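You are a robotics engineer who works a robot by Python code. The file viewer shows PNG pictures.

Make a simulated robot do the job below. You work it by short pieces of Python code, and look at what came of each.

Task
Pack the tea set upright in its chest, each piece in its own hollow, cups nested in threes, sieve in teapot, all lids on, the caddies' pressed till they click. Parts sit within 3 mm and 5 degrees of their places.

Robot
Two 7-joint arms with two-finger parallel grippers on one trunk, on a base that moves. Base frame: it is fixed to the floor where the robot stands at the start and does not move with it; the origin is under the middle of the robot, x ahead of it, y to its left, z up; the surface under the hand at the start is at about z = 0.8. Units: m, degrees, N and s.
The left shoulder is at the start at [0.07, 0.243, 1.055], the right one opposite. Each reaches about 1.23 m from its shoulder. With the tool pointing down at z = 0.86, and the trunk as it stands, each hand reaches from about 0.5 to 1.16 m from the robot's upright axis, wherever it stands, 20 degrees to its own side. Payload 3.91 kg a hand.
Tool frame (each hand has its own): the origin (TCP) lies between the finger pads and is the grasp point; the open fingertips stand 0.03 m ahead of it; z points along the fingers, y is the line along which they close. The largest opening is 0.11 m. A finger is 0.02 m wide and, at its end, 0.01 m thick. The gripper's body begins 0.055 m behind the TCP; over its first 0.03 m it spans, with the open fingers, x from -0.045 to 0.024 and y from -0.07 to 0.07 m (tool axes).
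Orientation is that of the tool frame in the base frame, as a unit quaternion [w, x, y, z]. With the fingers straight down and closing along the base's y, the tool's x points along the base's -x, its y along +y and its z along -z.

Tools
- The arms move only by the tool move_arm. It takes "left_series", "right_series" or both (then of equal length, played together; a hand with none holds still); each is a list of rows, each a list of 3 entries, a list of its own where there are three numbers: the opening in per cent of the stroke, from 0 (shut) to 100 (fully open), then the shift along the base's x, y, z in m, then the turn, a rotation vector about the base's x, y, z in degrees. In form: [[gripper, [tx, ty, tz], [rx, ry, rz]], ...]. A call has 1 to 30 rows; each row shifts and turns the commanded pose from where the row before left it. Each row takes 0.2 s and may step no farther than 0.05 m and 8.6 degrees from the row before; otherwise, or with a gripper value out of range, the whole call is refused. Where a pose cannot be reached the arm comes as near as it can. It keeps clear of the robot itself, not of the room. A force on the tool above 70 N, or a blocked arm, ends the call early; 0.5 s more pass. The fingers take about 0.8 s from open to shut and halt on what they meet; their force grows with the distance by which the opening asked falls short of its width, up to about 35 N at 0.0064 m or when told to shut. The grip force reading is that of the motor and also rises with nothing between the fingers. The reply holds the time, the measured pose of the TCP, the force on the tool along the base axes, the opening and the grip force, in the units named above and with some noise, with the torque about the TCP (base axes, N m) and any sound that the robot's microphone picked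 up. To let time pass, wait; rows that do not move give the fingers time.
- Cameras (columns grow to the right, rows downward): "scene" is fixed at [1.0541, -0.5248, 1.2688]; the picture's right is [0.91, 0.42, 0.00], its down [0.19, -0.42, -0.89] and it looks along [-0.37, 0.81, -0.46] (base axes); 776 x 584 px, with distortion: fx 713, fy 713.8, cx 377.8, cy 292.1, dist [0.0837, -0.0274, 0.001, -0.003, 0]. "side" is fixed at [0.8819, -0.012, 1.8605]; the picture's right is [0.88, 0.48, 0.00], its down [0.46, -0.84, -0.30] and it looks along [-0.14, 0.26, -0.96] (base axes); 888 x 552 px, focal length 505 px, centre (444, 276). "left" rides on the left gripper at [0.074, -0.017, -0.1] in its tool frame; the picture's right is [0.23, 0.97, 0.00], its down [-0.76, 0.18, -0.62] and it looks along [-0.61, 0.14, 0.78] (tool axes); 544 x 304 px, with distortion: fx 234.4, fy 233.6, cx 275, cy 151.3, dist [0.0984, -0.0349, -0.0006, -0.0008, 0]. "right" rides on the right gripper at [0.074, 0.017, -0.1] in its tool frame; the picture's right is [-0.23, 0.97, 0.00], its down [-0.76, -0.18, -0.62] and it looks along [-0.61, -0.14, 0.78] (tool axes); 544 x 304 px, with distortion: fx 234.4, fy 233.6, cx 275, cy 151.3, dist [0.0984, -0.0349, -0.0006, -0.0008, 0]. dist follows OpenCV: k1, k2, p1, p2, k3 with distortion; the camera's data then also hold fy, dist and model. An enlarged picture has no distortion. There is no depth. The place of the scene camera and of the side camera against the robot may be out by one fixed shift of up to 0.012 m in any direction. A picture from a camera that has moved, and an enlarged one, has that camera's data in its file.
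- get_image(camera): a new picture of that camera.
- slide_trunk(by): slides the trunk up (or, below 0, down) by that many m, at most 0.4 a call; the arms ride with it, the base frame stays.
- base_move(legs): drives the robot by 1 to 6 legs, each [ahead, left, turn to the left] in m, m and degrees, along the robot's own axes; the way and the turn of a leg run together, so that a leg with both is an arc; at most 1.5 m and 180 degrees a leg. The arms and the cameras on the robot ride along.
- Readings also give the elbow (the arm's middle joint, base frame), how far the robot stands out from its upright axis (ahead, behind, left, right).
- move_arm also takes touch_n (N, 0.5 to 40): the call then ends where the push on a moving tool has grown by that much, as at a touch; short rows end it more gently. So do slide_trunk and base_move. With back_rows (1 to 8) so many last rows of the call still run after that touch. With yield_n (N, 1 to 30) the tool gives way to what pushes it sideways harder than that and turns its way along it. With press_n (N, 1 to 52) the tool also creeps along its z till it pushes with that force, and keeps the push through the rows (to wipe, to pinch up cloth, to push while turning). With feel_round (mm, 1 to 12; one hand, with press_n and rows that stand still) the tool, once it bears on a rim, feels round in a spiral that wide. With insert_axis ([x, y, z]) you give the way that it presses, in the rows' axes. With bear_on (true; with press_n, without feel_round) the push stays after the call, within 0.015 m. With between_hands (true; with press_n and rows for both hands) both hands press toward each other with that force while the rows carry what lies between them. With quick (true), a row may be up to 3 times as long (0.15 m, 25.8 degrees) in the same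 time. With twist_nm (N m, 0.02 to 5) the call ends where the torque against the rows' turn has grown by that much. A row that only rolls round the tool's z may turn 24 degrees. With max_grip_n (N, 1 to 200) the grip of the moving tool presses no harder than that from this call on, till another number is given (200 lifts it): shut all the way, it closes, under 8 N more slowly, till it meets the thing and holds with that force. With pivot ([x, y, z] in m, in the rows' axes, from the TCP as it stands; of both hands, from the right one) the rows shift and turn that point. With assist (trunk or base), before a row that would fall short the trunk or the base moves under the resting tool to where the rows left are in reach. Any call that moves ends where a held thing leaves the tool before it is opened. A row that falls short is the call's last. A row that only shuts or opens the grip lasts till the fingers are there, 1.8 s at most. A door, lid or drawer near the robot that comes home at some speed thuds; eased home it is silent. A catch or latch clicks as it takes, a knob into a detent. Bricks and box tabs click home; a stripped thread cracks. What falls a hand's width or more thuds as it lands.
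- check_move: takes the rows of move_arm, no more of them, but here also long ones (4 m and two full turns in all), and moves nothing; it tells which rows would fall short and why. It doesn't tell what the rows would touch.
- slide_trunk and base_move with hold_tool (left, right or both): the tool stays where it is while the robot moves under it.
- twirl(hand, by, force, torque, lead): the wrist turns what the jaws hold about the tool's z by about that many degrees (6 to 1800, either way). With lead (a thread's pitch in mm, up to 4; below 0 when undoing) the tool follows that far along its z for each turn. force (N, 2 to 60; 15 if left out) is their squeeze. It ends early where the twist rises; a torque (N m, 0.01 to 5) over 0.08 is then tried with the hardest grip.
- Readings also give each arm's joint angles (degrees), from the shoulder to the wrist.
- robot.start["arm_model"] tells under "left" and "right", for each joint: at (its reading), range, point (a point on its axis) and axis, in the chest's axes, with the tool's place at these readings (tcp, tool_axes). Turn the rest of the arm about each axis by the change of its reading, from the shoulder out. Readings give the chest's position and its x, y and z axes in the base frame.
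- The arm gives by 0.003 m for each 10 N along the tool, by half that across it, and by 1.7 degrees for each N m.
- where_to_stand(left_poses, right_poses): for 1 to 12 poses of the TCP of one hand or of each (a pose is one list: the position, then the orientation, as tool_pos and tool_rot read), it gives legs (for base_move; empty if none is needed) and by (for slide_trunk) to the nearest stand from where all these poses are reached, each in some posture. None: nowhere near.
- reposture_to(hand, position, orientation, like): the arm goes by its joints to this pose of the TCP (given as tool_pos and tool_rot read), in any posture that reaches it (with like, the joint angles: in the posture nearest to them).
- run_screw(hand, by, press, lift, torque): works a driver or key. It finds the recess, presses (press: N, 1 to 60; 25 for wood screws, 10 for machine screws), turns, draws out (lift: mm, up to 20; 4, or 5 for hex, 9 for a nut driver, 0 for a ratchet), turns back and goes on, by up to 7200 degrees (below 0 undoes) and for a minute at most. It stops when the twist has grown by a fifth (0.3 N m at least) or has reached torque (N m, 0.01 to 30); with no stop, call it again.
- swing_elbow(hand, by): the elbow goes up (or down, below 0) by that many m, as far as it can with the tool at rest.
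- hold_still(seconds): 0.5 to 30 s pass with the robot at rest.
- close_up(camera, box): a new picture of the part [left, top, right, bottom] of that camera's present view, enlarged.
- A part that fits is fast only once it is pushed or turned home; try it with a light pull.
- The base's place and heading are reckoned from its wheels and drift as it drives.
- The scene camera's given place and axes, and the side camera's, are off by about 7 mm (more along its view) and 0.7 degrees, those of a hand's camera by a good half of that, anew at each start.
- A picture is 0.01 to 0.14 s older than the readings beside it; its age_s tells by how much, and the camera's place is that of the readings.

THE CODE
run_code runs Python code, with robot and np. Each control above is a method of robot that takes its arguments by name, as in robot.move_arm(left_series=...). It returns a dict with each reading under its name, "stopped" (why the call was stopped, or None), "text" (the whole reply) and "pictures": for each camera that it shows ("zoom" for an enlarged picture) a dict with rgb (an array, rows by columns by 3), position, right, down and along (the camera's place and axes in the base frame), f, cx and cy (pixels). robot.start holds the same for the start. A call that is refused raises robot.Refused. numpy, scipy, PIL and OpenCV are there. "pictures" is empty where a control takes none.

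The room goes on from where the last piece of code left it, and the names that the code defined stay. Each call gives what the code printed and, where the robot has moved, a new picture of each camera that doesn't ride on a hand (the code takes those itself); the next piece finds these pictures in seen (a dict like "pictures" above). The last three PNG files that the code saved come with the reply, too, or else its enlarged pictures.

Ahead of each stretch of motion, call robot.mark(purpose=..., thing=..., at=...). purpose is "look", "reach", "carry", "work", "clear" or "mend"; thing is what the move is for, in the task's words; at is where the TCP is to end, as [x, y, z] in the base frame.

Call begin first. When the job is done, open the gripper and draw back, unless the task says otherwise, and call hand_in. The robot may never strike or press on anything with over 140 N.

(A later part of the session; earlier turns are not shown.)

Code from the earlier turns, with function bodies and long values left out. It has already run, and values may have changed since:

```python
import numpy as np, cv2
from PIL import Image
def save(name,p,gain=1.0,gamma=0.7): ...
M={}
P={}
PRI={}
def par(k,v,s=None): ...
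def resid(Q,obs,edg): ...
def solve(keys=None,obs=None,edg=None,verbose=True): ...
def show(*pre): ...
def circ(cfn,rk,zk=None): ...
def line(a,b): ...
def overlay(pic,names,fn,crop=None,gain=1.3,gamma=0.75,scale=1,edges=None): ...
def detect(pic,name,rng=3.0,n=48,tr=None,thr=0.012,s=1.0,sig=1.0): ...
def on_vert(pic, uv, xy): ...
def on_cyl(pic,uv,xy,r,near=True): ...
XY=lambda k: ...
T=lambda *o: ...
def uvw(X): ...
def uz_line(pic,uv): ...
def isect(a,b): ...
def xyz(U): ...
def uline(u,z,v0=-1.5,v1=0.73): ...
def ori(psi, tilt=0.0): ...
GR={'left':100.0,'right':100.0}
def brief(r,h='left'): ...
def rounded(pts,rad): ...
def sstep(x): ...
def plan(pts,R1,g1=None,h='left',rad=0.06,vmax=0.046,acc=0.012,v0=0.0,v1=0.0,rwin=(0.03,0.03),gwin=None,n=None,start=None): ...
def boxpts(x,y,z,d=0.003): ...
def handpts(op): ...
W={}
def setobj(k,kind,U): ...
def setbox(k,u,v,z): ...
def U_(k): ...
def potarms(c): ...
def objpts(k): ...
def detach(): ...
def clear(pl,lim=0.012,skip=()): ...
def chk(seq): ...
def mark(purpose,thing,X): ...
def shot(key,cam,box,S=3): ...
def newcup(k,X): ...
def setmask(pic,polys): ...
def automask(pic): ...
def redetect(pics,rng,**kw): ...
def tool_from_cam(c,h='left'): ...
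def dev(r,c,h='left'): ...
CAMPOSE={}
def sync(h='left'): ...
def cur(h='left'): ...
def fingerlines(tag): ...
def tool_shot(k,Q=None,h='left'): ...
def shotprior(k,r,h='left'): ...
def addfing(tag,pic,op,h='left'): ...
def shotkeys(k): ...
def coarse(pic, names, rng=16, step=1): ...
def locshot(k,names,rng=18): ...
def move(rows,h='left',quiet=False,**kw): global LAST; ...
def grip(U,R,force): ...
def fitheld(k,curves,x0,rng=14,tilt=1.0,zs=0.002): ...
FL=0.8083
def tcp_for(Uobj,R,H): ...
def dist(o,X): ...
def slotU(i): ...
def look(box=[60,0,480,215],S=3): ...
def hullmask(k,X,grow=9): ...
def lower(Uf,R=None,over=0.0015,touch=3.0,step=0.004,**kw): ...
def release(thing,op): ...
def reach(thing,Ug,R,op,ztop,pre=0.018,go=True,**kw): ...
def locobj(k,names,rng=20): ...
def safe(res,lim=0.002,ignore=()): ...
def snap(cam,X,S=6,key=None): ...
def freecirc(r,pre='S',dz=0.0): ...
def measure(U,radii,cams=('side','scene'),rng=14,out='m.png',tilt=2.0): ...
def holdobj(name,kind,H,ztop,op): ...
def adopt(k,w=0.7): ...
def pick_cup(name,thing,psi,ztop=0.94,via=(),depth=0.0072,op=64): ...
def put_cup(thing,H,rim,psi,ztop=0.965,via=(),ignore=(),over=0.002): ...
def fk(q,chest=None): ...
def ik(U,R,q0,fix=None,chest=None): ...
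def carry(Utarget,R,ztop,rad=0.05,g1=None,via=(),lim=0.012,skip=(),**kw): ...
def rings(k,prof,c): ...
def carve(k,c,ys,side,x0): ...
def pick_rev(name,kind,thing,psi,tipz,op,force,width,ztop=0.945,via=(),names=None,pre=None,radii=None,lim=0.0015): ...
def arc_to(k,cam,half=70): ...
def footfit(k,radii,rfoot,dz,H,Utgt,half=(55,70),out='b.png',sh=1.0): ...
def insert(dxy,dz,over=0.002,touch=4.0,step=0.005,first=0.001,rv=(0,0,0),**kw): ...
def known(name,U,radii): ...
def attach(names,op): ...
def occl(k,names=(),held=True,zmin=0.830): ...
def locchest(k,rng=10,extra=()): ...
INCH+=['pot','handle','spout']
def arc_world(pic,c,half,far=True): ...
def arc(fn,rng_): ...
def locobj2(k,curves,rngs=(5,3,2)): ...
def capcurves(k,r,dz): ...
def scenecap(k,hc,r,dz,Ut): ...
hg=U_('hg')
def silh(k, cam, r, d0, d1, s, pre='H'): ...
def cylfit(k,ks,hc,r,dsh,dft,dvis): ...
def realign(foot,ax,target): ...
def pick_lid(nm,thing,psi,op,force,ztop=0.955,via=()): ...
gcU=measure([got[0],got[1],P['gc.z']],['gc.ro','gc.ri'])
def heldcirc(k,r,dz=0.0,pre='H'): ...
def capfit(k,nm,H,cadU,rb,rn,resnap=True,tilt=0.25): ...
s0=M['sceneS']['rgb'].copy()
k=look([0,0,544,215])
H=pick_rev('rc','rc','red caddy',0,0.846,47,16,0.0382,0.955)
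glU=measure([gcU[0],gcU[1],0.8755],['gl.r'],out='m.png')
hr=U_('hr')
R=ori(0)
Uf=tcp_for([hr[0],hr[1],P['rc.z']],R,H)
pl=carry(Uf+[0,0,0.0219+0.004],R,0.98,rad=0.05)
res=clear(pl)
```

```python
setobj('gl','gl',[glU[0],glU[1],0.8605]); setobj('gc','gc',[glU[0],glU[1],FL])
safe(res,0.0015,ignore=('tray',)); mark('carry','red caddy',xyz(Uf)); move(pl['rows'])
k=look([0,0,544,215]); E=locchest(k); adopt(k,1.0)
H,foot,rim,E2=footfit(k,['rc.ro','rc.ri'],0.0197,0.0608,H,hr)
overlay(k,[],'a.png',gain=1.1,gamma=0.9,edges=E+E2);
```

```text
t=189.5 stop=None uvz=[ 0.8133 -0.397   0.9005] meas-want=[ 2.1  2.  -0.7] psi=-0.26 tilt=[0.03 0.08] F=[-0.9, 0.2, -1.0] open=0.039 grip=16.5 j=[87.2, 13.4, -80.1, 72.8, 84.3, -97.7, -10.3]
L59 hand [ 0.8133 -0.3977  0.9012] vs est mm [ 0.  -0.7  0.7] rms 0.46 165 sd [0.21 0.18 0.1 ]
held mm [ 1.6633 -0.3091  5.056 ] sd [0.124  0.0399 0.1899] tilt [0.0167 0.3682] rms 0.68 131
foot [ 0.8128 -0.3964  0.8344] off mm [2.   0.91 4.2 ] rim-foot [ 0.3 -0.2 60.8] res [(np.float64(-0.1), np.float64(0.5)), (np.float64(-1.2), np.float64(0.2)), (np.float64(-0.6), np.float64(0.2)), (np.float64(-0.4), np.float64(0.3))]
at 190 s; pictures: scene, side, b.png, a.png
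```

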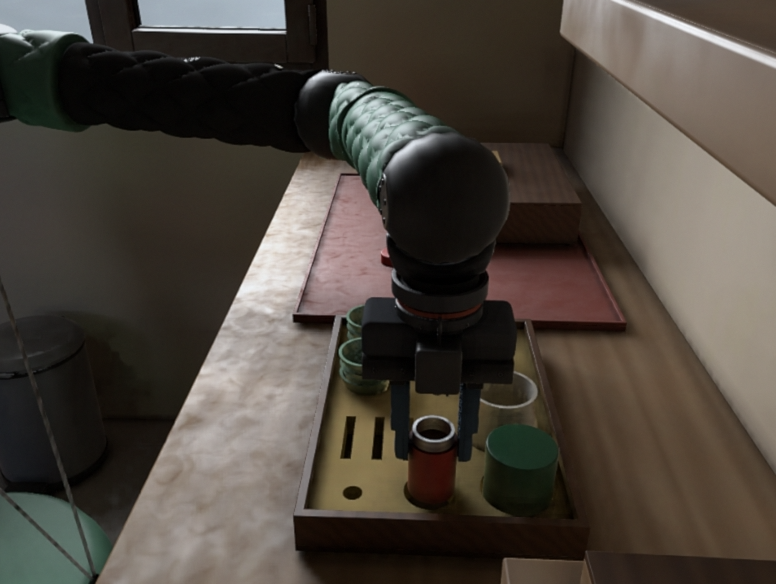

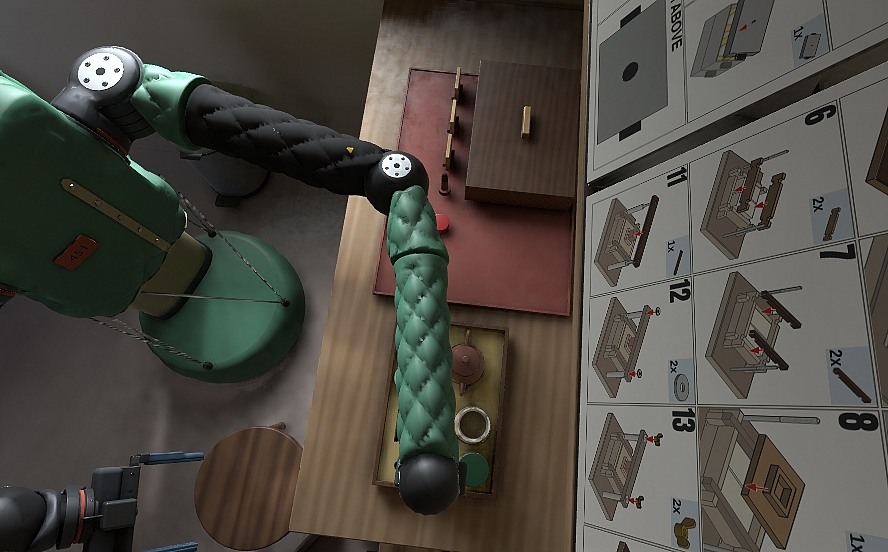

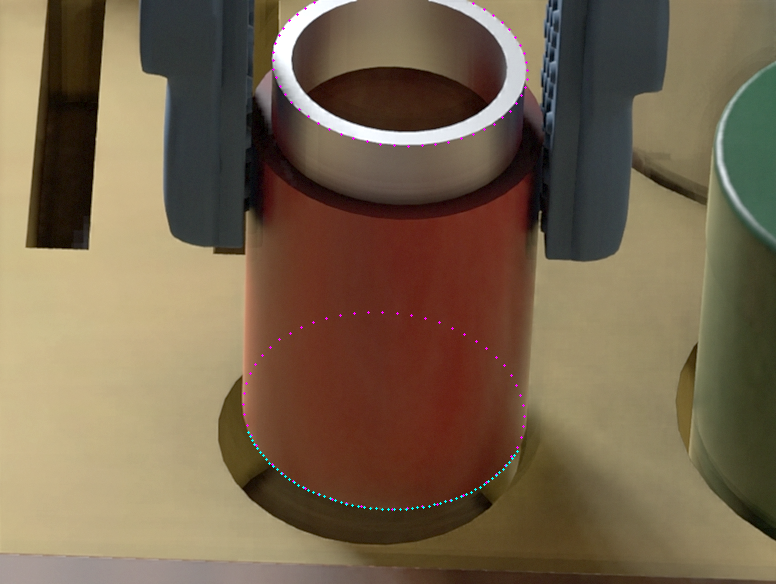

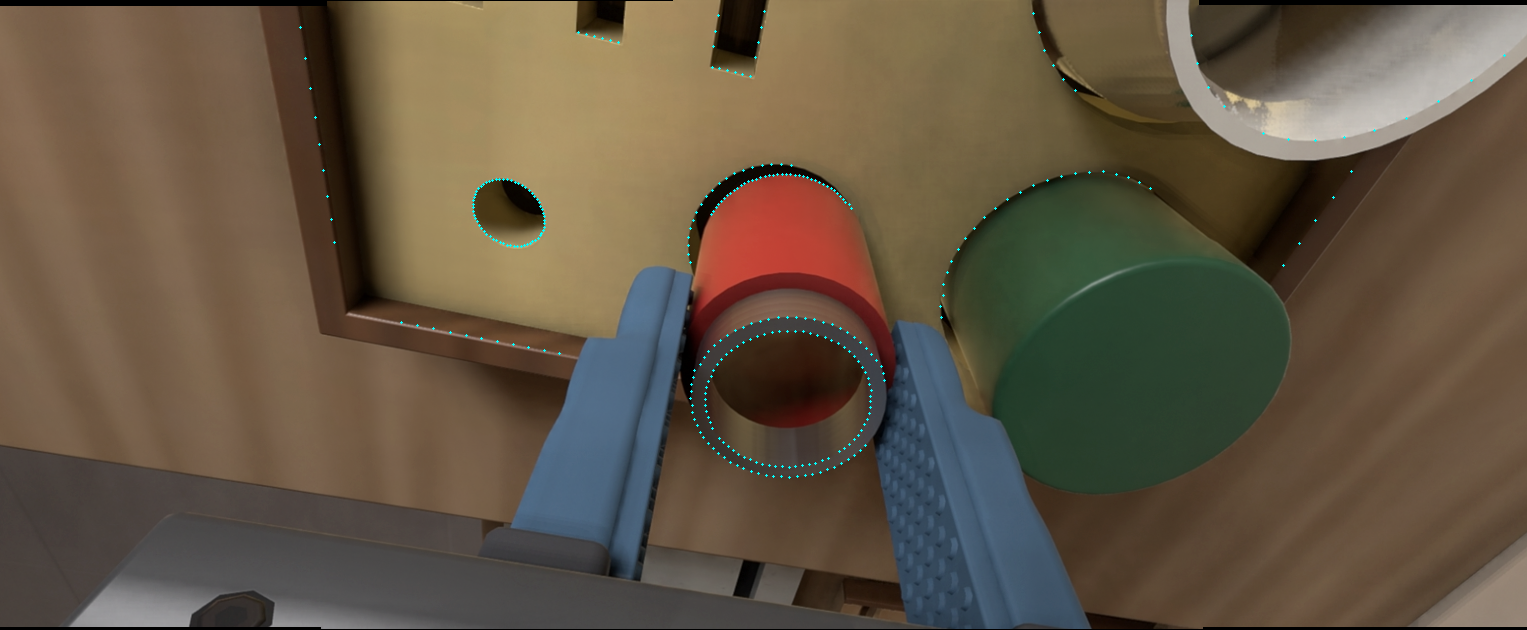

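```python
d=xyz([*(hr-foot)[:2],-0.003]); d[:2]*=0.9
r=move([[0,[float(d[0]),float(d[1]),-0.001],[0,0,0]],[0,[0,0,-0.002],[0,0,0]]],touch_n=4)
k=look([0,0,544,215]); E=locchest(k); adopt(k,1.0)
H,foot,rim,E2=footfit(k,['rc.ro','rc.ri'],0.0197,0.0608,H,hr)
r=insert((hr-foot)[:2]*0.8,rim[2]-P['rc.z'],touch=5,first=0.0005,step=0.004)
k=look([0,0,544,215]); E=locchest(k); adopt(k,1.0); hc=[heldcirc(k,'rc.ro'),heldcirc(k,'rc.ri')]; H,_=fitheld(k,hc,H,tilt=2); p,R=tool_shot(k); got=uvw(p+R.apply(H)); print(got,(got-[hr[0],hr[1],P['rc.z']])*1000)
snap('scene',xyz([hr[0],hr[1],0.848])); overlay('sceneS',hc[:1],'c.png',gain=1.6,gamma=0.65);
```

```text
t=190.3 stop=None uvz=[ 0.8108 -0.3986  0.8984] meas-want=[-2.6 -0.2  0.6] psi=-0.33 tilt=[-0.12  0.15] F=[-0.3, 0.3, -0.6] open=0.039 grip=17.3 j=[87.0, 13.4, -80.1, 73.1, 84.2, -97.6, -9.9]
L60 hand [ 0.8099 -0.3987  0.8982] vs est mm [-0.9 -0.1 -0.2] rms 0.52 152 sd [0.21 0.18 0.1 ]
held mm [ 1.7081 -0.344   5.0002] sd [0.1241 0.0398 0.1897] tilt [0.0309 0.4879] rms 0.66 125
foot [ 0.8095 -0.397   0.832 ] off mm [-1.32  0.38  1.81] rim-foot [ 0.1 -0.3 60.8] res [(np.float64(0.4), np.float64(0.5)), (np.float64(-0.7), np.float64(0.2)), (np.float64(-0.1), np.float64(0.1)), (np.float64(-0.1), np.float64(0.3))]
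t=192.2 stop=None uvz=[ 0.8108 -0.3992  0.8742] meas-want=[-0.7 -0.6  2.5] psi=-0.32 tilt=[-0.06  0.16] F=[-0.5, 1.3, 3.5] open=0.039 grip=17.0 j=[85.7, 13.3, -80.5, 72.9, 83.1, -96.6, -10.1]
L61 hand [ 0.8104 -0.3997  0.8758] vs est mm [-0.4 -0.6  1.6] rms 0.57 176 sd [0.16 0.16 0.07]
held mm [ 1.7012 -0.3564  4.9337] sd [0.1231 0.0399 0.1881] tilt [0.1168 0.5788] rms 0.62 130
[ 0.8101 -0.398   0.8709] [-0.7644 -0.6758  0.7106]
at 192 s; pictures: scene, side, b.png, c.png
```

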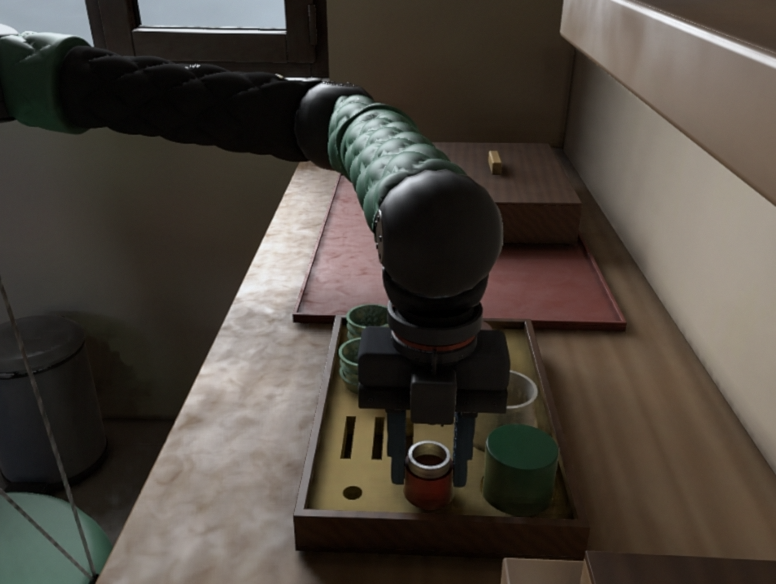

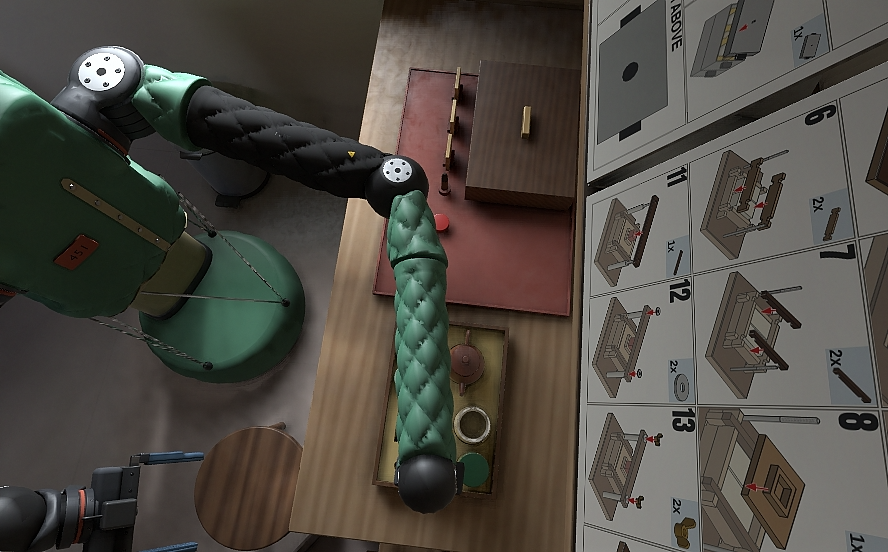

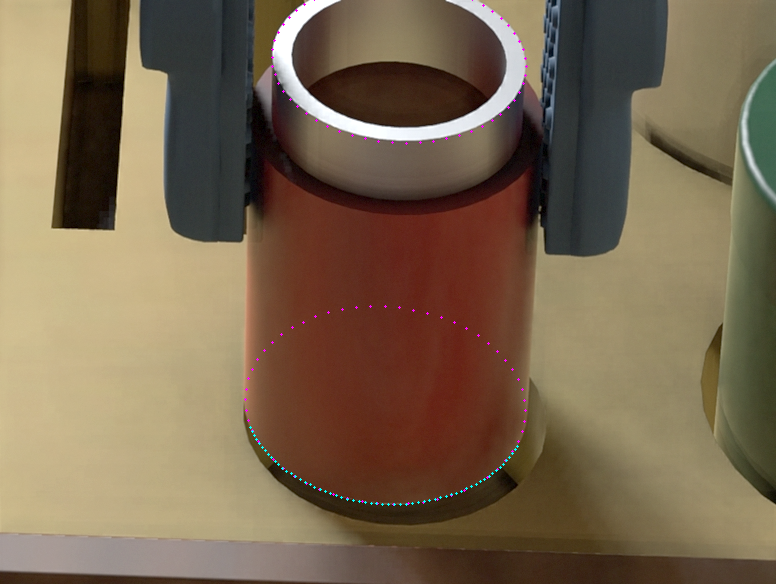

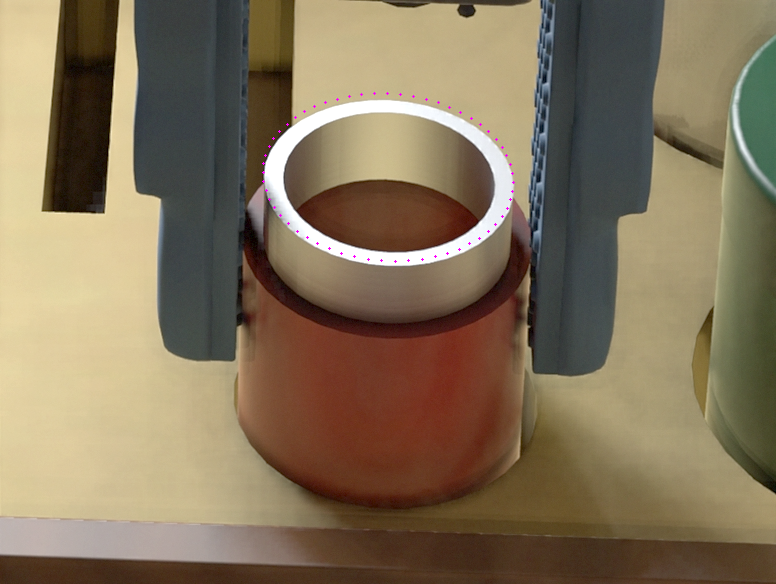

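```python
release('red caddy',43); setobj('rc','rc',[got[0],got[1],FL]); INCH.append('rc')
H=pick_lid('rl','red caddy lid',0,46,30)
rcU=measure([got[0],got[1],P['rc.z']],['rc.ro','rc.ri']); print((rcU-hr)*1000); setobj('rc','rc',[rcU[0],rcU[1],FL])
R=ori(0); Uf=tcp_for(rcU+[0,0,0.0055],R,H)
pl=carry(Uf+[0,0,0.013],R,0.958,rad=0.04); res=clear(pl)
```

```text
t=193.2 stop=None uvz=[ 0.8103 -0.3997  0.8753] meas-want=[-0.5  0.2 -2.2] psi=-0.33 tilt=[0.02 0.41] F=[0.4, 0.3, 0.0] open=0.0473 grip=0.0 j=[85.7, 13.2, -80.5, 72.9, 83.0, -96.7, -10.1]
19 rows; near: hand-rc 3.7@1, hand-gc 9.1@1, hand-gl 6.2@1, hand-rl 11.0@19
t=197.5 stop=None uvz=[0.7655 0.1052 0.8629] meas-want=[1.1 0.4 0.1] psi=0.19 tilt=[-0.04 -0.26] F=[-0.1, 0.5, -0.2] open=0.0501 grip=0.0 j=[78.0, 66.8, -75.1, 116.1, 87.3, -95.1, -20.0]
L62 hand [0.7671 0.1043 0.8627] vs est mm [ 1.6 -0.9 -0.2] rms [np.float64(0.26), np.float64(0.24)] 72
4 rows; near: hand-tray 3.2@4
t=200.1 stop=None uvz=[0.765  0.1053 0.8417] meas-want=[-0.9  0.8 -0.9] psi=0.22 tilt=[-0.19 -0.16] F=[-0.2, 0.3, 1.0] open=0.0401 grip=27.3 j=[76.3, 67.0, -75.6, 116.4, 85.9, -93.6, -20.0]
held mm [-0.8836 -0.391  16.9872] sd [0.0675 0.078  0.1372] tilt [-0.3217  0.0139] rms 0.35 125
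measured [ 0.8097 -0.3977  0.8702] off mm [-0.3  0.3 -0. ] tilt [0.1 0.1] rms 0.47 288
[-1.0864 -0.3311 39.9656]
19 rows; near: hand-tray 5.0@1, held-tray 3.1@1, hand-rc 6.0@19, held-rc 4.4@19
at 200 s; pictures: scene, side, a.png, b.png, m.png
```

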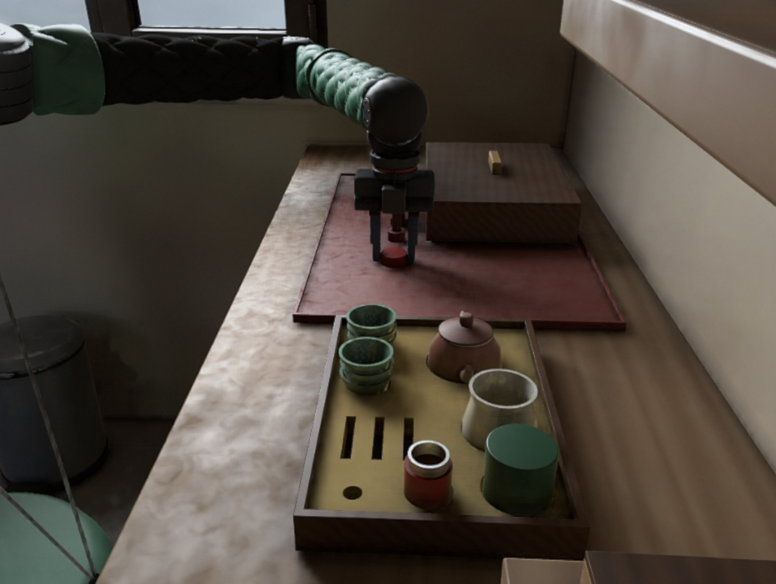

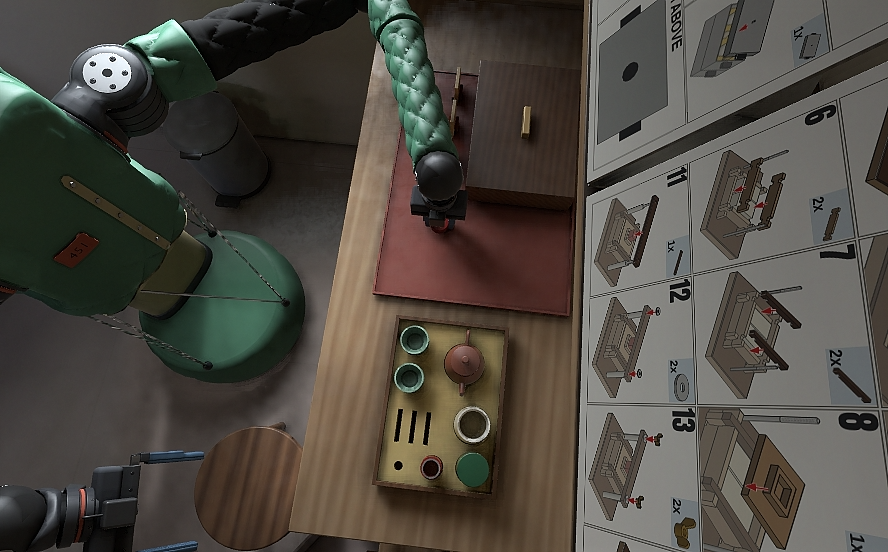

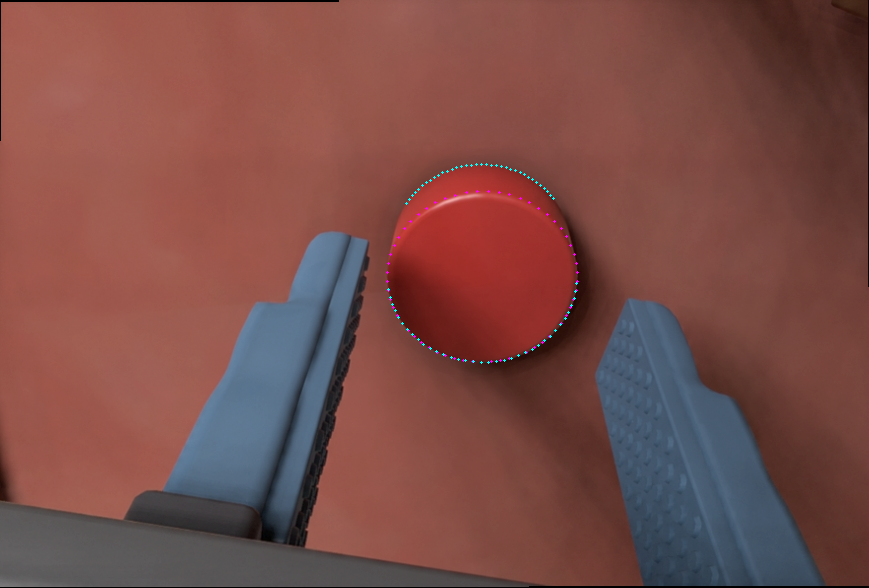

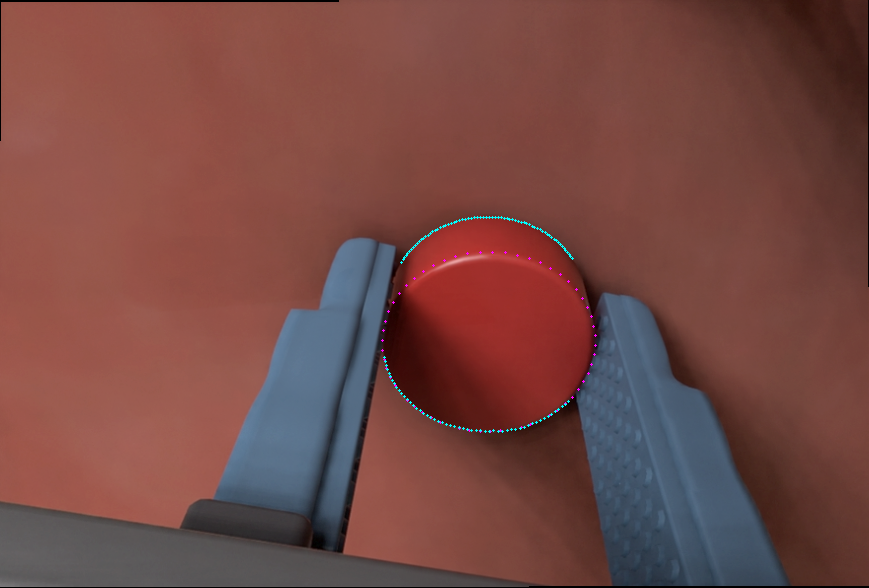

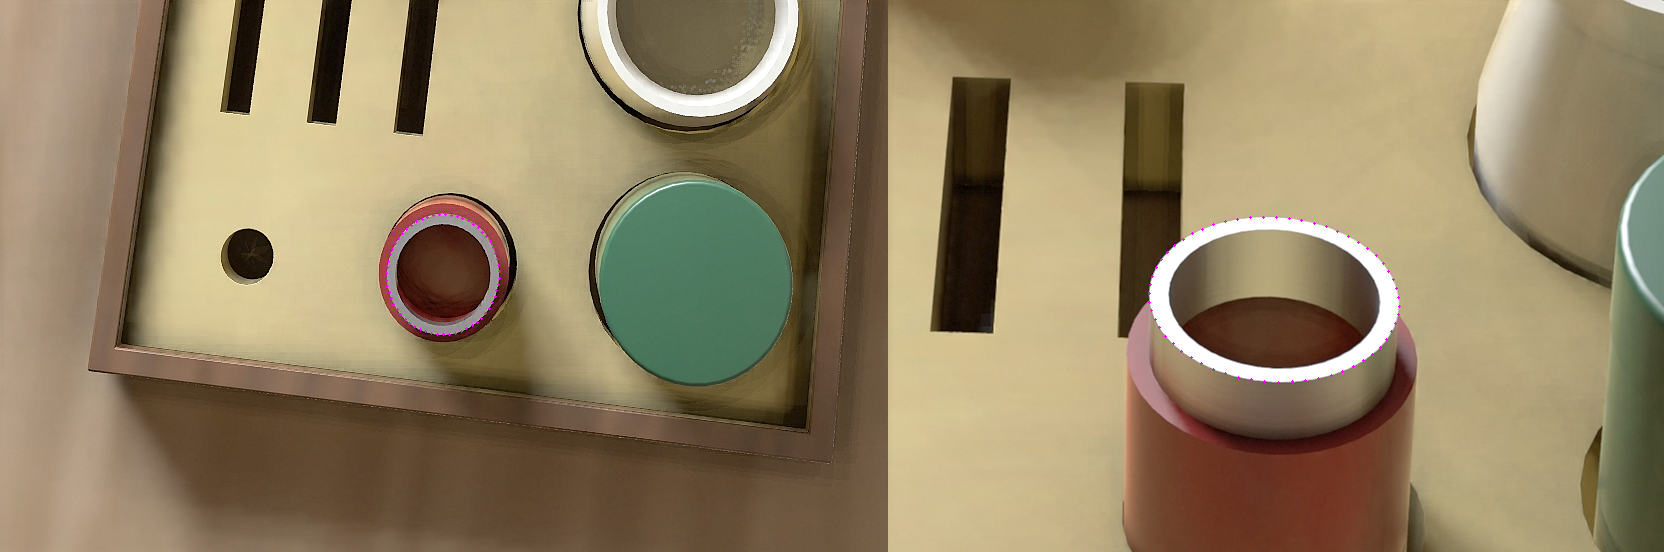

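```python
safe(res,0.0015,ignore=('tray',)); mark('carry','red caddy lid',xyz(Uf)); move(pl['rows'])
k=look([0,0,544,215]); LOCE=[dict(e,s=e['s']*2) for e in locchest(k)]; adopt(k,1.0)
PRI['cap.h']=(0.0156,0.0001); par('rl.rb',0.0201,0.0002)
H,bot,cad,ax=capfit(k,'rl',H,rcU,0.0198,0.0169)
```

```text
t=204.9 stop=None uvz=[ 0.8101 -0.3969  0.9052] meas-want=[-0.1 -0.6 -1.9] psi=0.09 tilt=[-0.17 -0.17] F=[0.1, 0.5, 0.1] open=0.0401 grip=27.7 j=[87.0, 13.5, -79.2, 73.2, 84.1, -98.3, -9.5]
L64 hand [ 0.8101 -0.3975  0.9035] vs est mm [-0.  -0.6 -1.6] rms 0.47 167 sd [0.21 0.19 0.1 ]
H [-1.4383 -0.3115 17.739 ] rb,h 0.020185428269598 0.01564388363696703 axis deg [-0.0939 -0.1954] lid bottom - neck top mm [-0.095  -1.4302 -0.2266] caddy moved [-0.0392 -0.0472  0.    ] [(0.1, 0.5), (0.2, 0.1), (-0.1, 0.3), (-0.1, 0.4), (0.0, 0.5), (0.1, 0.1), (0.3, 0.1), (-0.1, 0.2)]
at 205 s; pictures: scene, side, b.png, a.png
```

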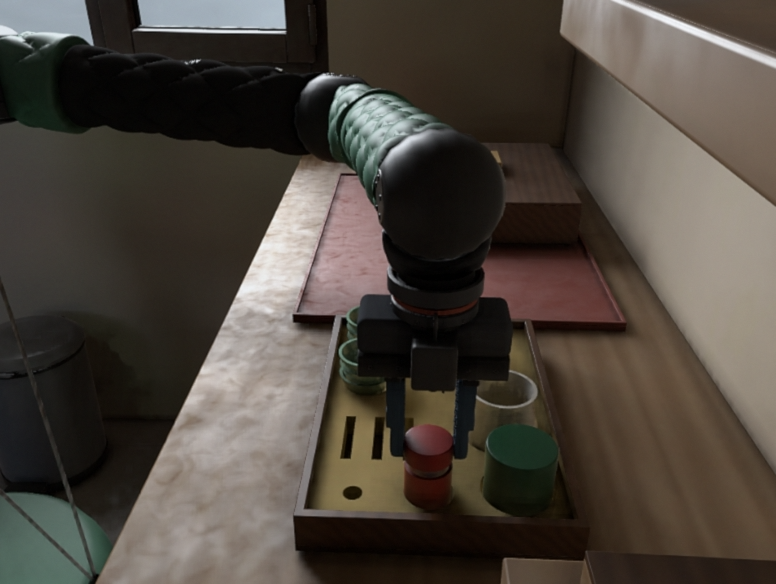

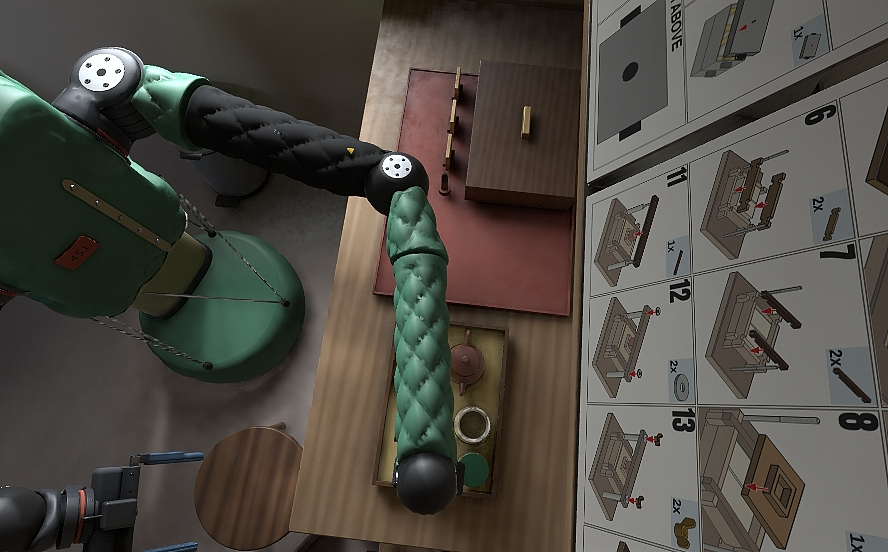

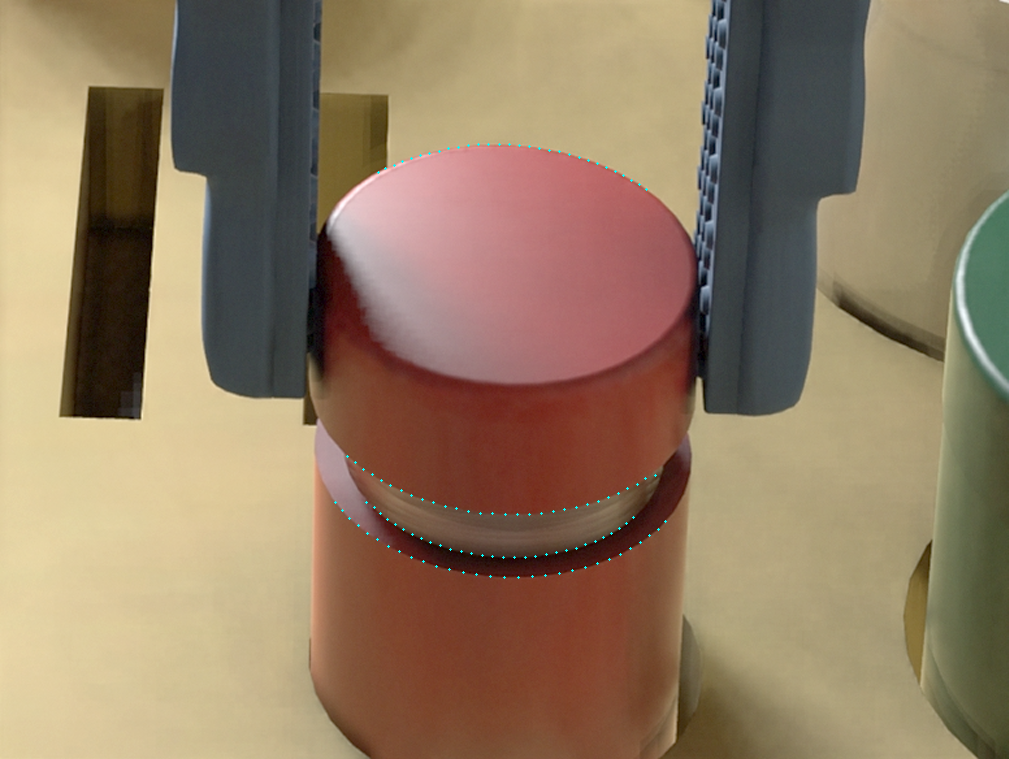

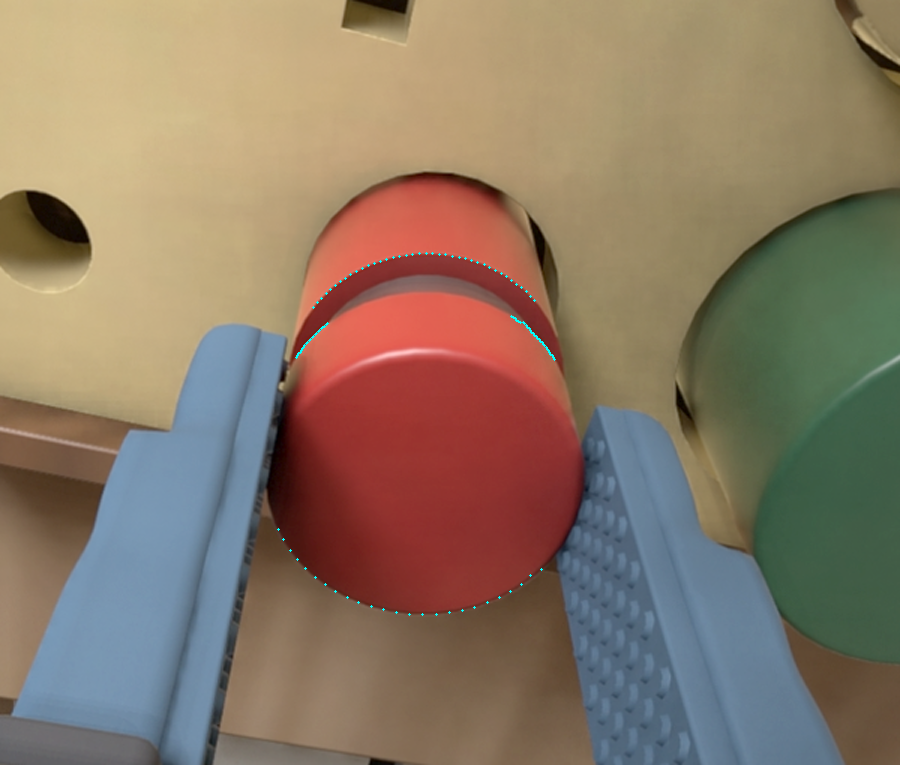

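```python
print(uvw(cur()[0]),GR,INCH,list(W))
```

```text
[ 0.8101 -0.3975  0.9035] {'left': 0.0, 'right': 100.0} ['cC', 'cD', 'cE', 'cB', 'cA', 'cF', 'jug', 'pot', 'handle', 'spout', 'sv', 'pl', 'gc', 'gl', 'rc'] ['cA', 'cB', 'cC', 'cD', 'cE', 'cF', 'jug', 'pot', 'sv', 'pl', 'rc', 'gc', 'rl', 'gl', 'br', 'brs', 'handle', 'spout', 'co1', 'cos1', 'co2', 'cos2', 'co3', 'cos3', 'lid', 'lidh', 'wW', 'wE', 'wS', 'wN', 'foam', 'tray', 'shelf', 'wall', 'shelf2']
at 205 s; pictures: none, as the robot has not moved
```

```python
mark('carry','red caddy lid',xyz([0.8102,-0.3962,0.8935]))
r=insert((0.0001,0.0013),0.0095,over=0.0015,touch=4,step=0.0025,first=-0.0003)
k=snap('scene',xyz([0.8097,-0.3977,0.865])); overlay(k,[],'a.png',gain=1.4,gamma=0.7)
```

```text
t=206.4 stop=None uvz=[ 0.8099 -0.3961  0.8931] meas-want=[-1.   0.4  2.3] psi=0.18 tilt=[-0.09 -0.17] F=[1.3, 1.1, 2.3] open=0.0401 grip=27.2 j=[86.4, 13.7, -79.3, 73.8, 83.6, -97.9, -9.3]
at 206 s; pictures: scene, side, a.png
```

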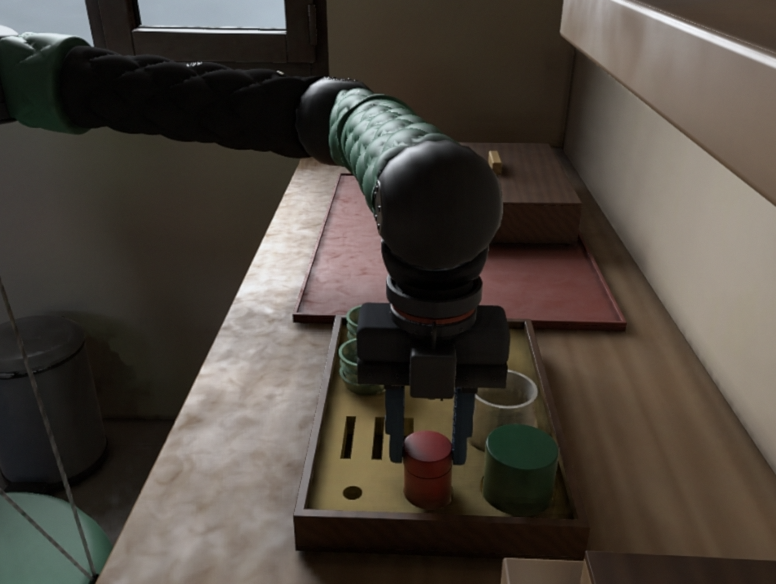

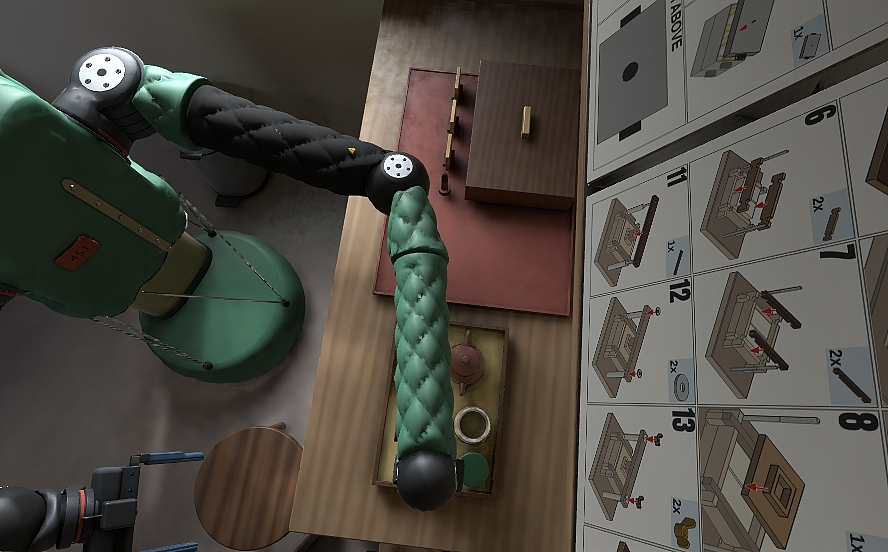

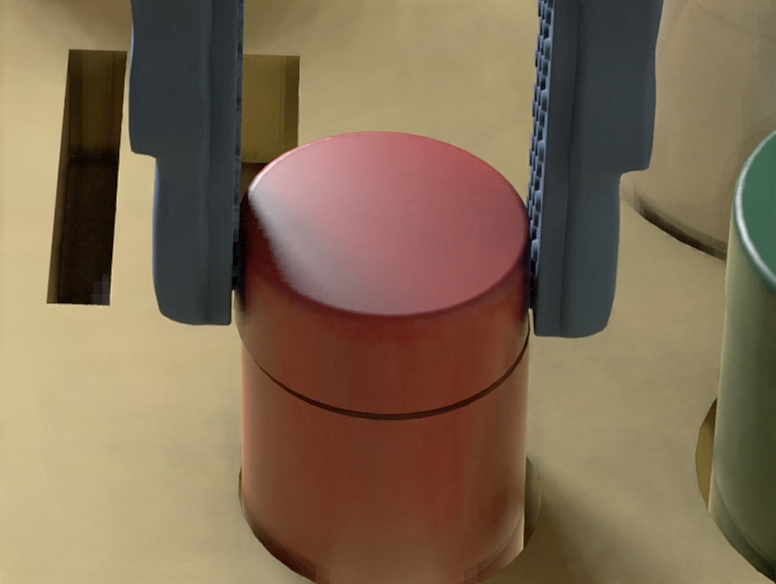

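```python
mark('work','red caddy lid',xyz([0.8099,-0.3961,0.892]))
r=move([[0,[0,0,0],[0,0,0]]]*6,press_n=20,max_grip_n=200)
print(r['text'])
k=snap('scene',xyz([0.8097,-0.3977,0.865])); overlay(k,[],'a.png',gain=1.4,gamma=0.7)
```

```text
t=207.8 stop=None uvz=[ 0.8098 -0.395   0.8894] meas-want=[-0.1  1.1 -3.7] psi=0.25 tilt=[ 0.31 -0.12] F=[3.3, 1.8, 18.1] open=0.0395 grip=34.7 j=[86.0, 13.7, -79.4, 73.7, 83.0, -97.6, -9.4]
   | heard: snap
time_s: 207.8
left_tool_pos: [0.8995, -0.0739, 0.8905]
left_tool_rot: [0.003, 0.562, 0.827, 0.001]
left_wrist_force: [3.3, 1.8, 18.1]
left_mean force: [2.98, 1.97, 14.35]
left_torque: [0.08, -0.09, -0.01]
left_opening: 0.0395
left_grip_force: 34.7
left_joint angles: [86.0, 13.7, -79.4, 73.7, 83.0, -97.6, -9.4]
left_elbow: [0.6057, 0.3363, 1.0204]
right_tool_pos: [0.6001, -0.2738, 1.0706]
right_tool_rot: [0.391, -0.245, 0.88, 0.112]
right_wrist_force: [0.1, 0.3, -0.1]
right_mean force: [0.22, -0.05, 0.03]
right_torque: [-0.01, 0.01, -0.03]
right_opening: 0.1097
right_grip_force: 0.1
right_joint angles: [92.7, 76.7, -70.4, 138.4, -99.3, 63.4, -144.3]
right_elbow: [0.227, -0.7619, 1.0729]
left joints allow a turn about the tool's z of: [160.0, -190.0]
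trunk travel left (down, up): [-0.499, 0.441]
robot x, y, heading: [-0.0012, 0.0013, -0.1]
stands out: [0.959, 0.27, 0.422, 0.849]
chest position: [0.0083, -0.0032, 1.0522]
chest axes: [[1.0, 0.0, -0.0077], [0.0, 1.0, 0.0031], [0.0077, -0.0031, 1.0]]
heard: snap
at 208 s; pictures: scene, side, a.png
```

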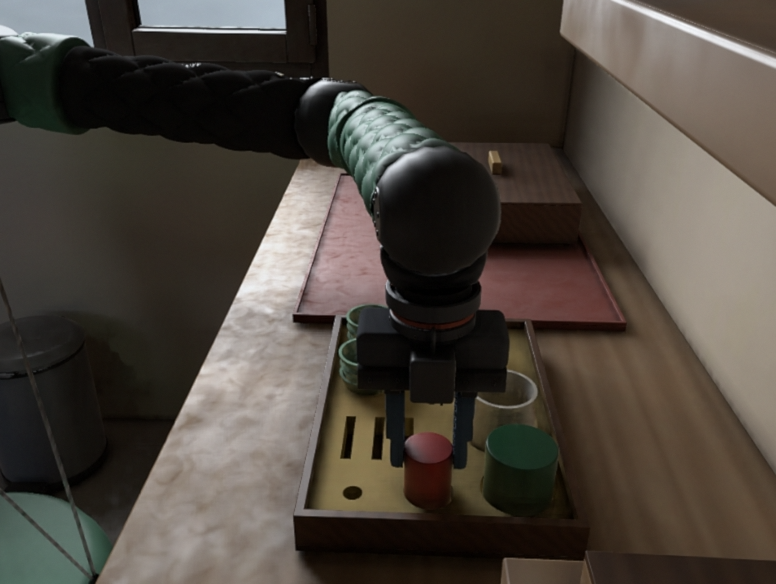

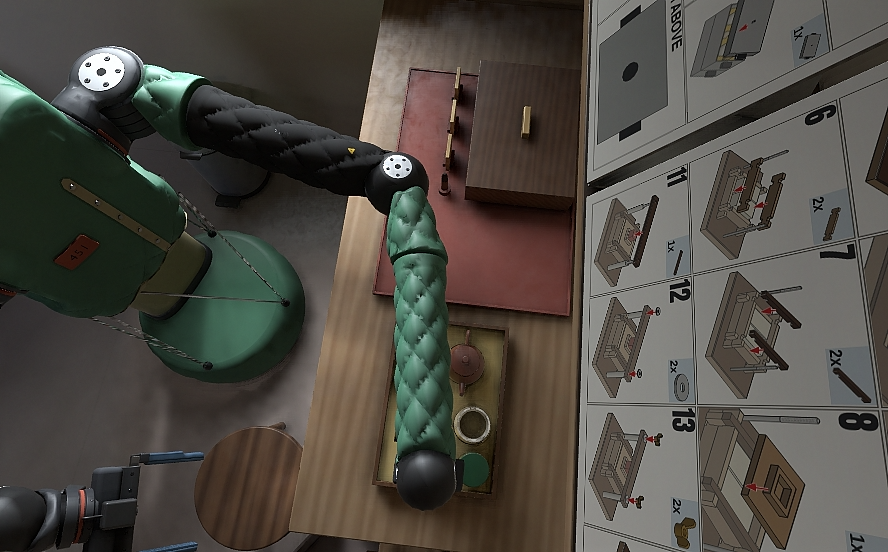

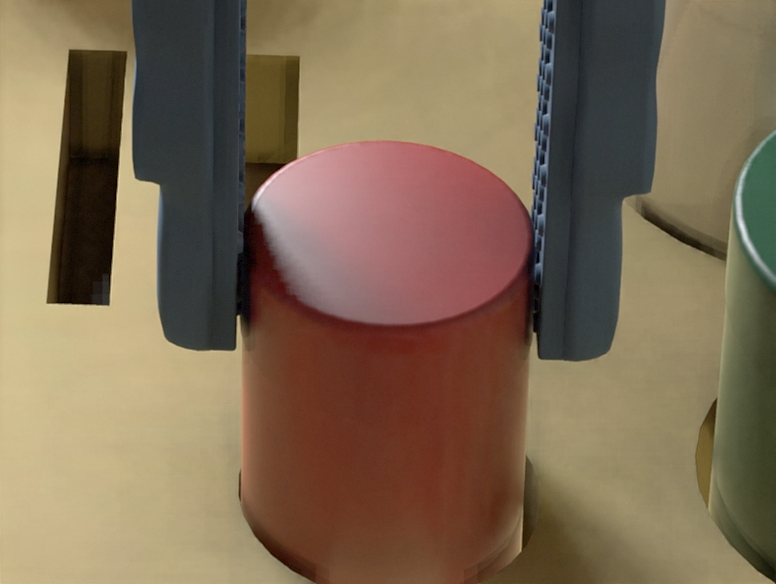

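```python
M['before']=M['sceneS']
mark('work','red caddy lid',xyz([0.8098,-0.3965,0.8945]))
d=xyz([0.0004,-0.0012,0.011])/3
r=move([[0,[float(x) for x in d],[0,0,0]]]*3+[[0,[0,0,0],[0,0,0]]]*2)
print(r['text'][:300])
k=snap('scene',xyz([0.8097,-0.3977,0.865])); 
Image.fromarray(np.hstack([overlay('before',[],None,gain=1.4,gamma=0.7)[:,130:680],overlay(k,[],None,gain=1.4,gamma=0.7)[:,130:680]])).save('a.png')
```

```text
t=208.9 stop=None uvz=[ 0.8087 -0.3952  0.8921] meas-want=[-1.5  0.9 -8.3] psi=0.20 tilt=[0.39 0.01] F=[2.5, 2.3, -2.1] open=0.0395 grip=34.9 j=[86.2, 13.7, -79.2, 74.0, 83.0, -97.9, -9.1]
time_s: 208.9
left_tool_pos: [0.8978, -0.0749, 0.8927]
left_tool_rot: [0.002, 0.563, 0.826, 0.003]
left_wrist_force: [2.5, 2.3, -2.1]
left_mean force: [2.78, 1.4, -2.2]
left_torque: [0.14, -0.21, 0.01]
left_opening: 0.0395
left_grip_force: 34.9
left_joint angles: [86.2, 13.7, -79.2, 74.0, 83.0, -97.
at 209 s; pictures: scene, side, a.png
```

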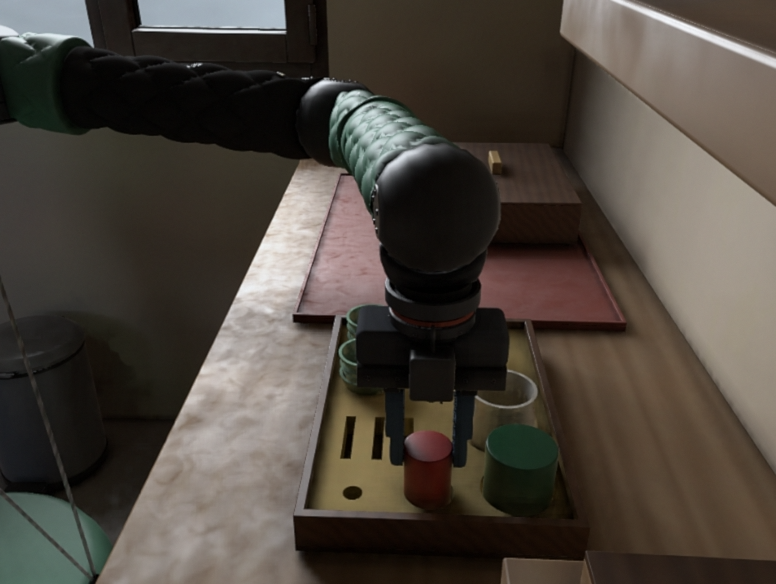

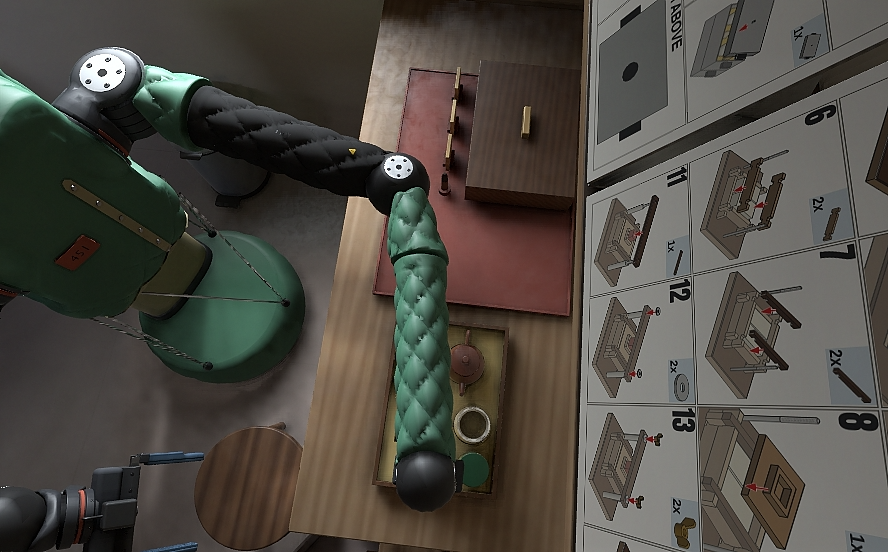

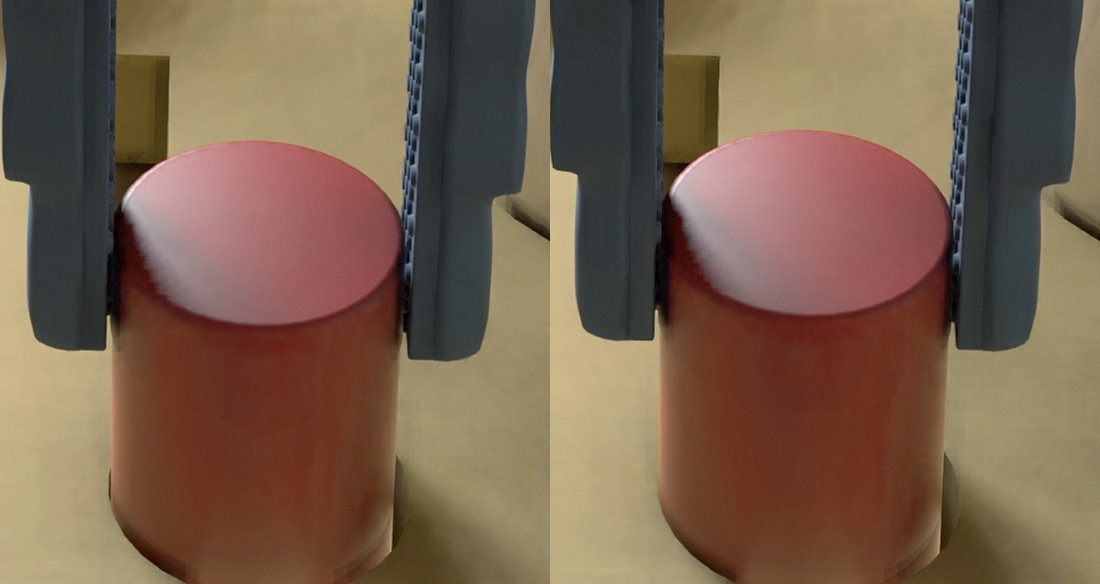

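```python
mark('carry','red caddy',xyz([0.8102,-0.3955,0.890]))
r=insert((0.0016,-0.0003),0.002,over=0.002,touch=3,step=0.002,first=0.0003)
k=snap('scene',xyz([0.8097,-0.3977,0.865])); 
Image.fromarray(np.hstack([overlay('before',[],None,gain=1.4,gamma=0.7)[:,130:680],overlay(k,[],None,gain=1.4,gamma=0.7)[:,130:680]])).save('a.png')
```

```text
t=210.2 stop=stopped in row 3 (left hand): the force on the tool changed by as much as was asked; the commanded pose now lies on the row's line, as far along as the tool got uvz=[ 0.8102 -0.3976  0.8904] meas-want=[-0.1 -2.1  2.3] psi=0.17 tilt=[-0.09 -0.  ] F=[0.1, 0.5, 0.4] open=0.0395 grip=34.5 j=[86.0, 13.5, -79.1, 73.3, 83.1, -98.0, -9.6]
   | stopped in row 3 (left hand): the force on the tool changed by as much as was asked; the commanded pose now lies on the row's line, as far along as the tool got
at 210 s; pictures: scene, side, a.png
```

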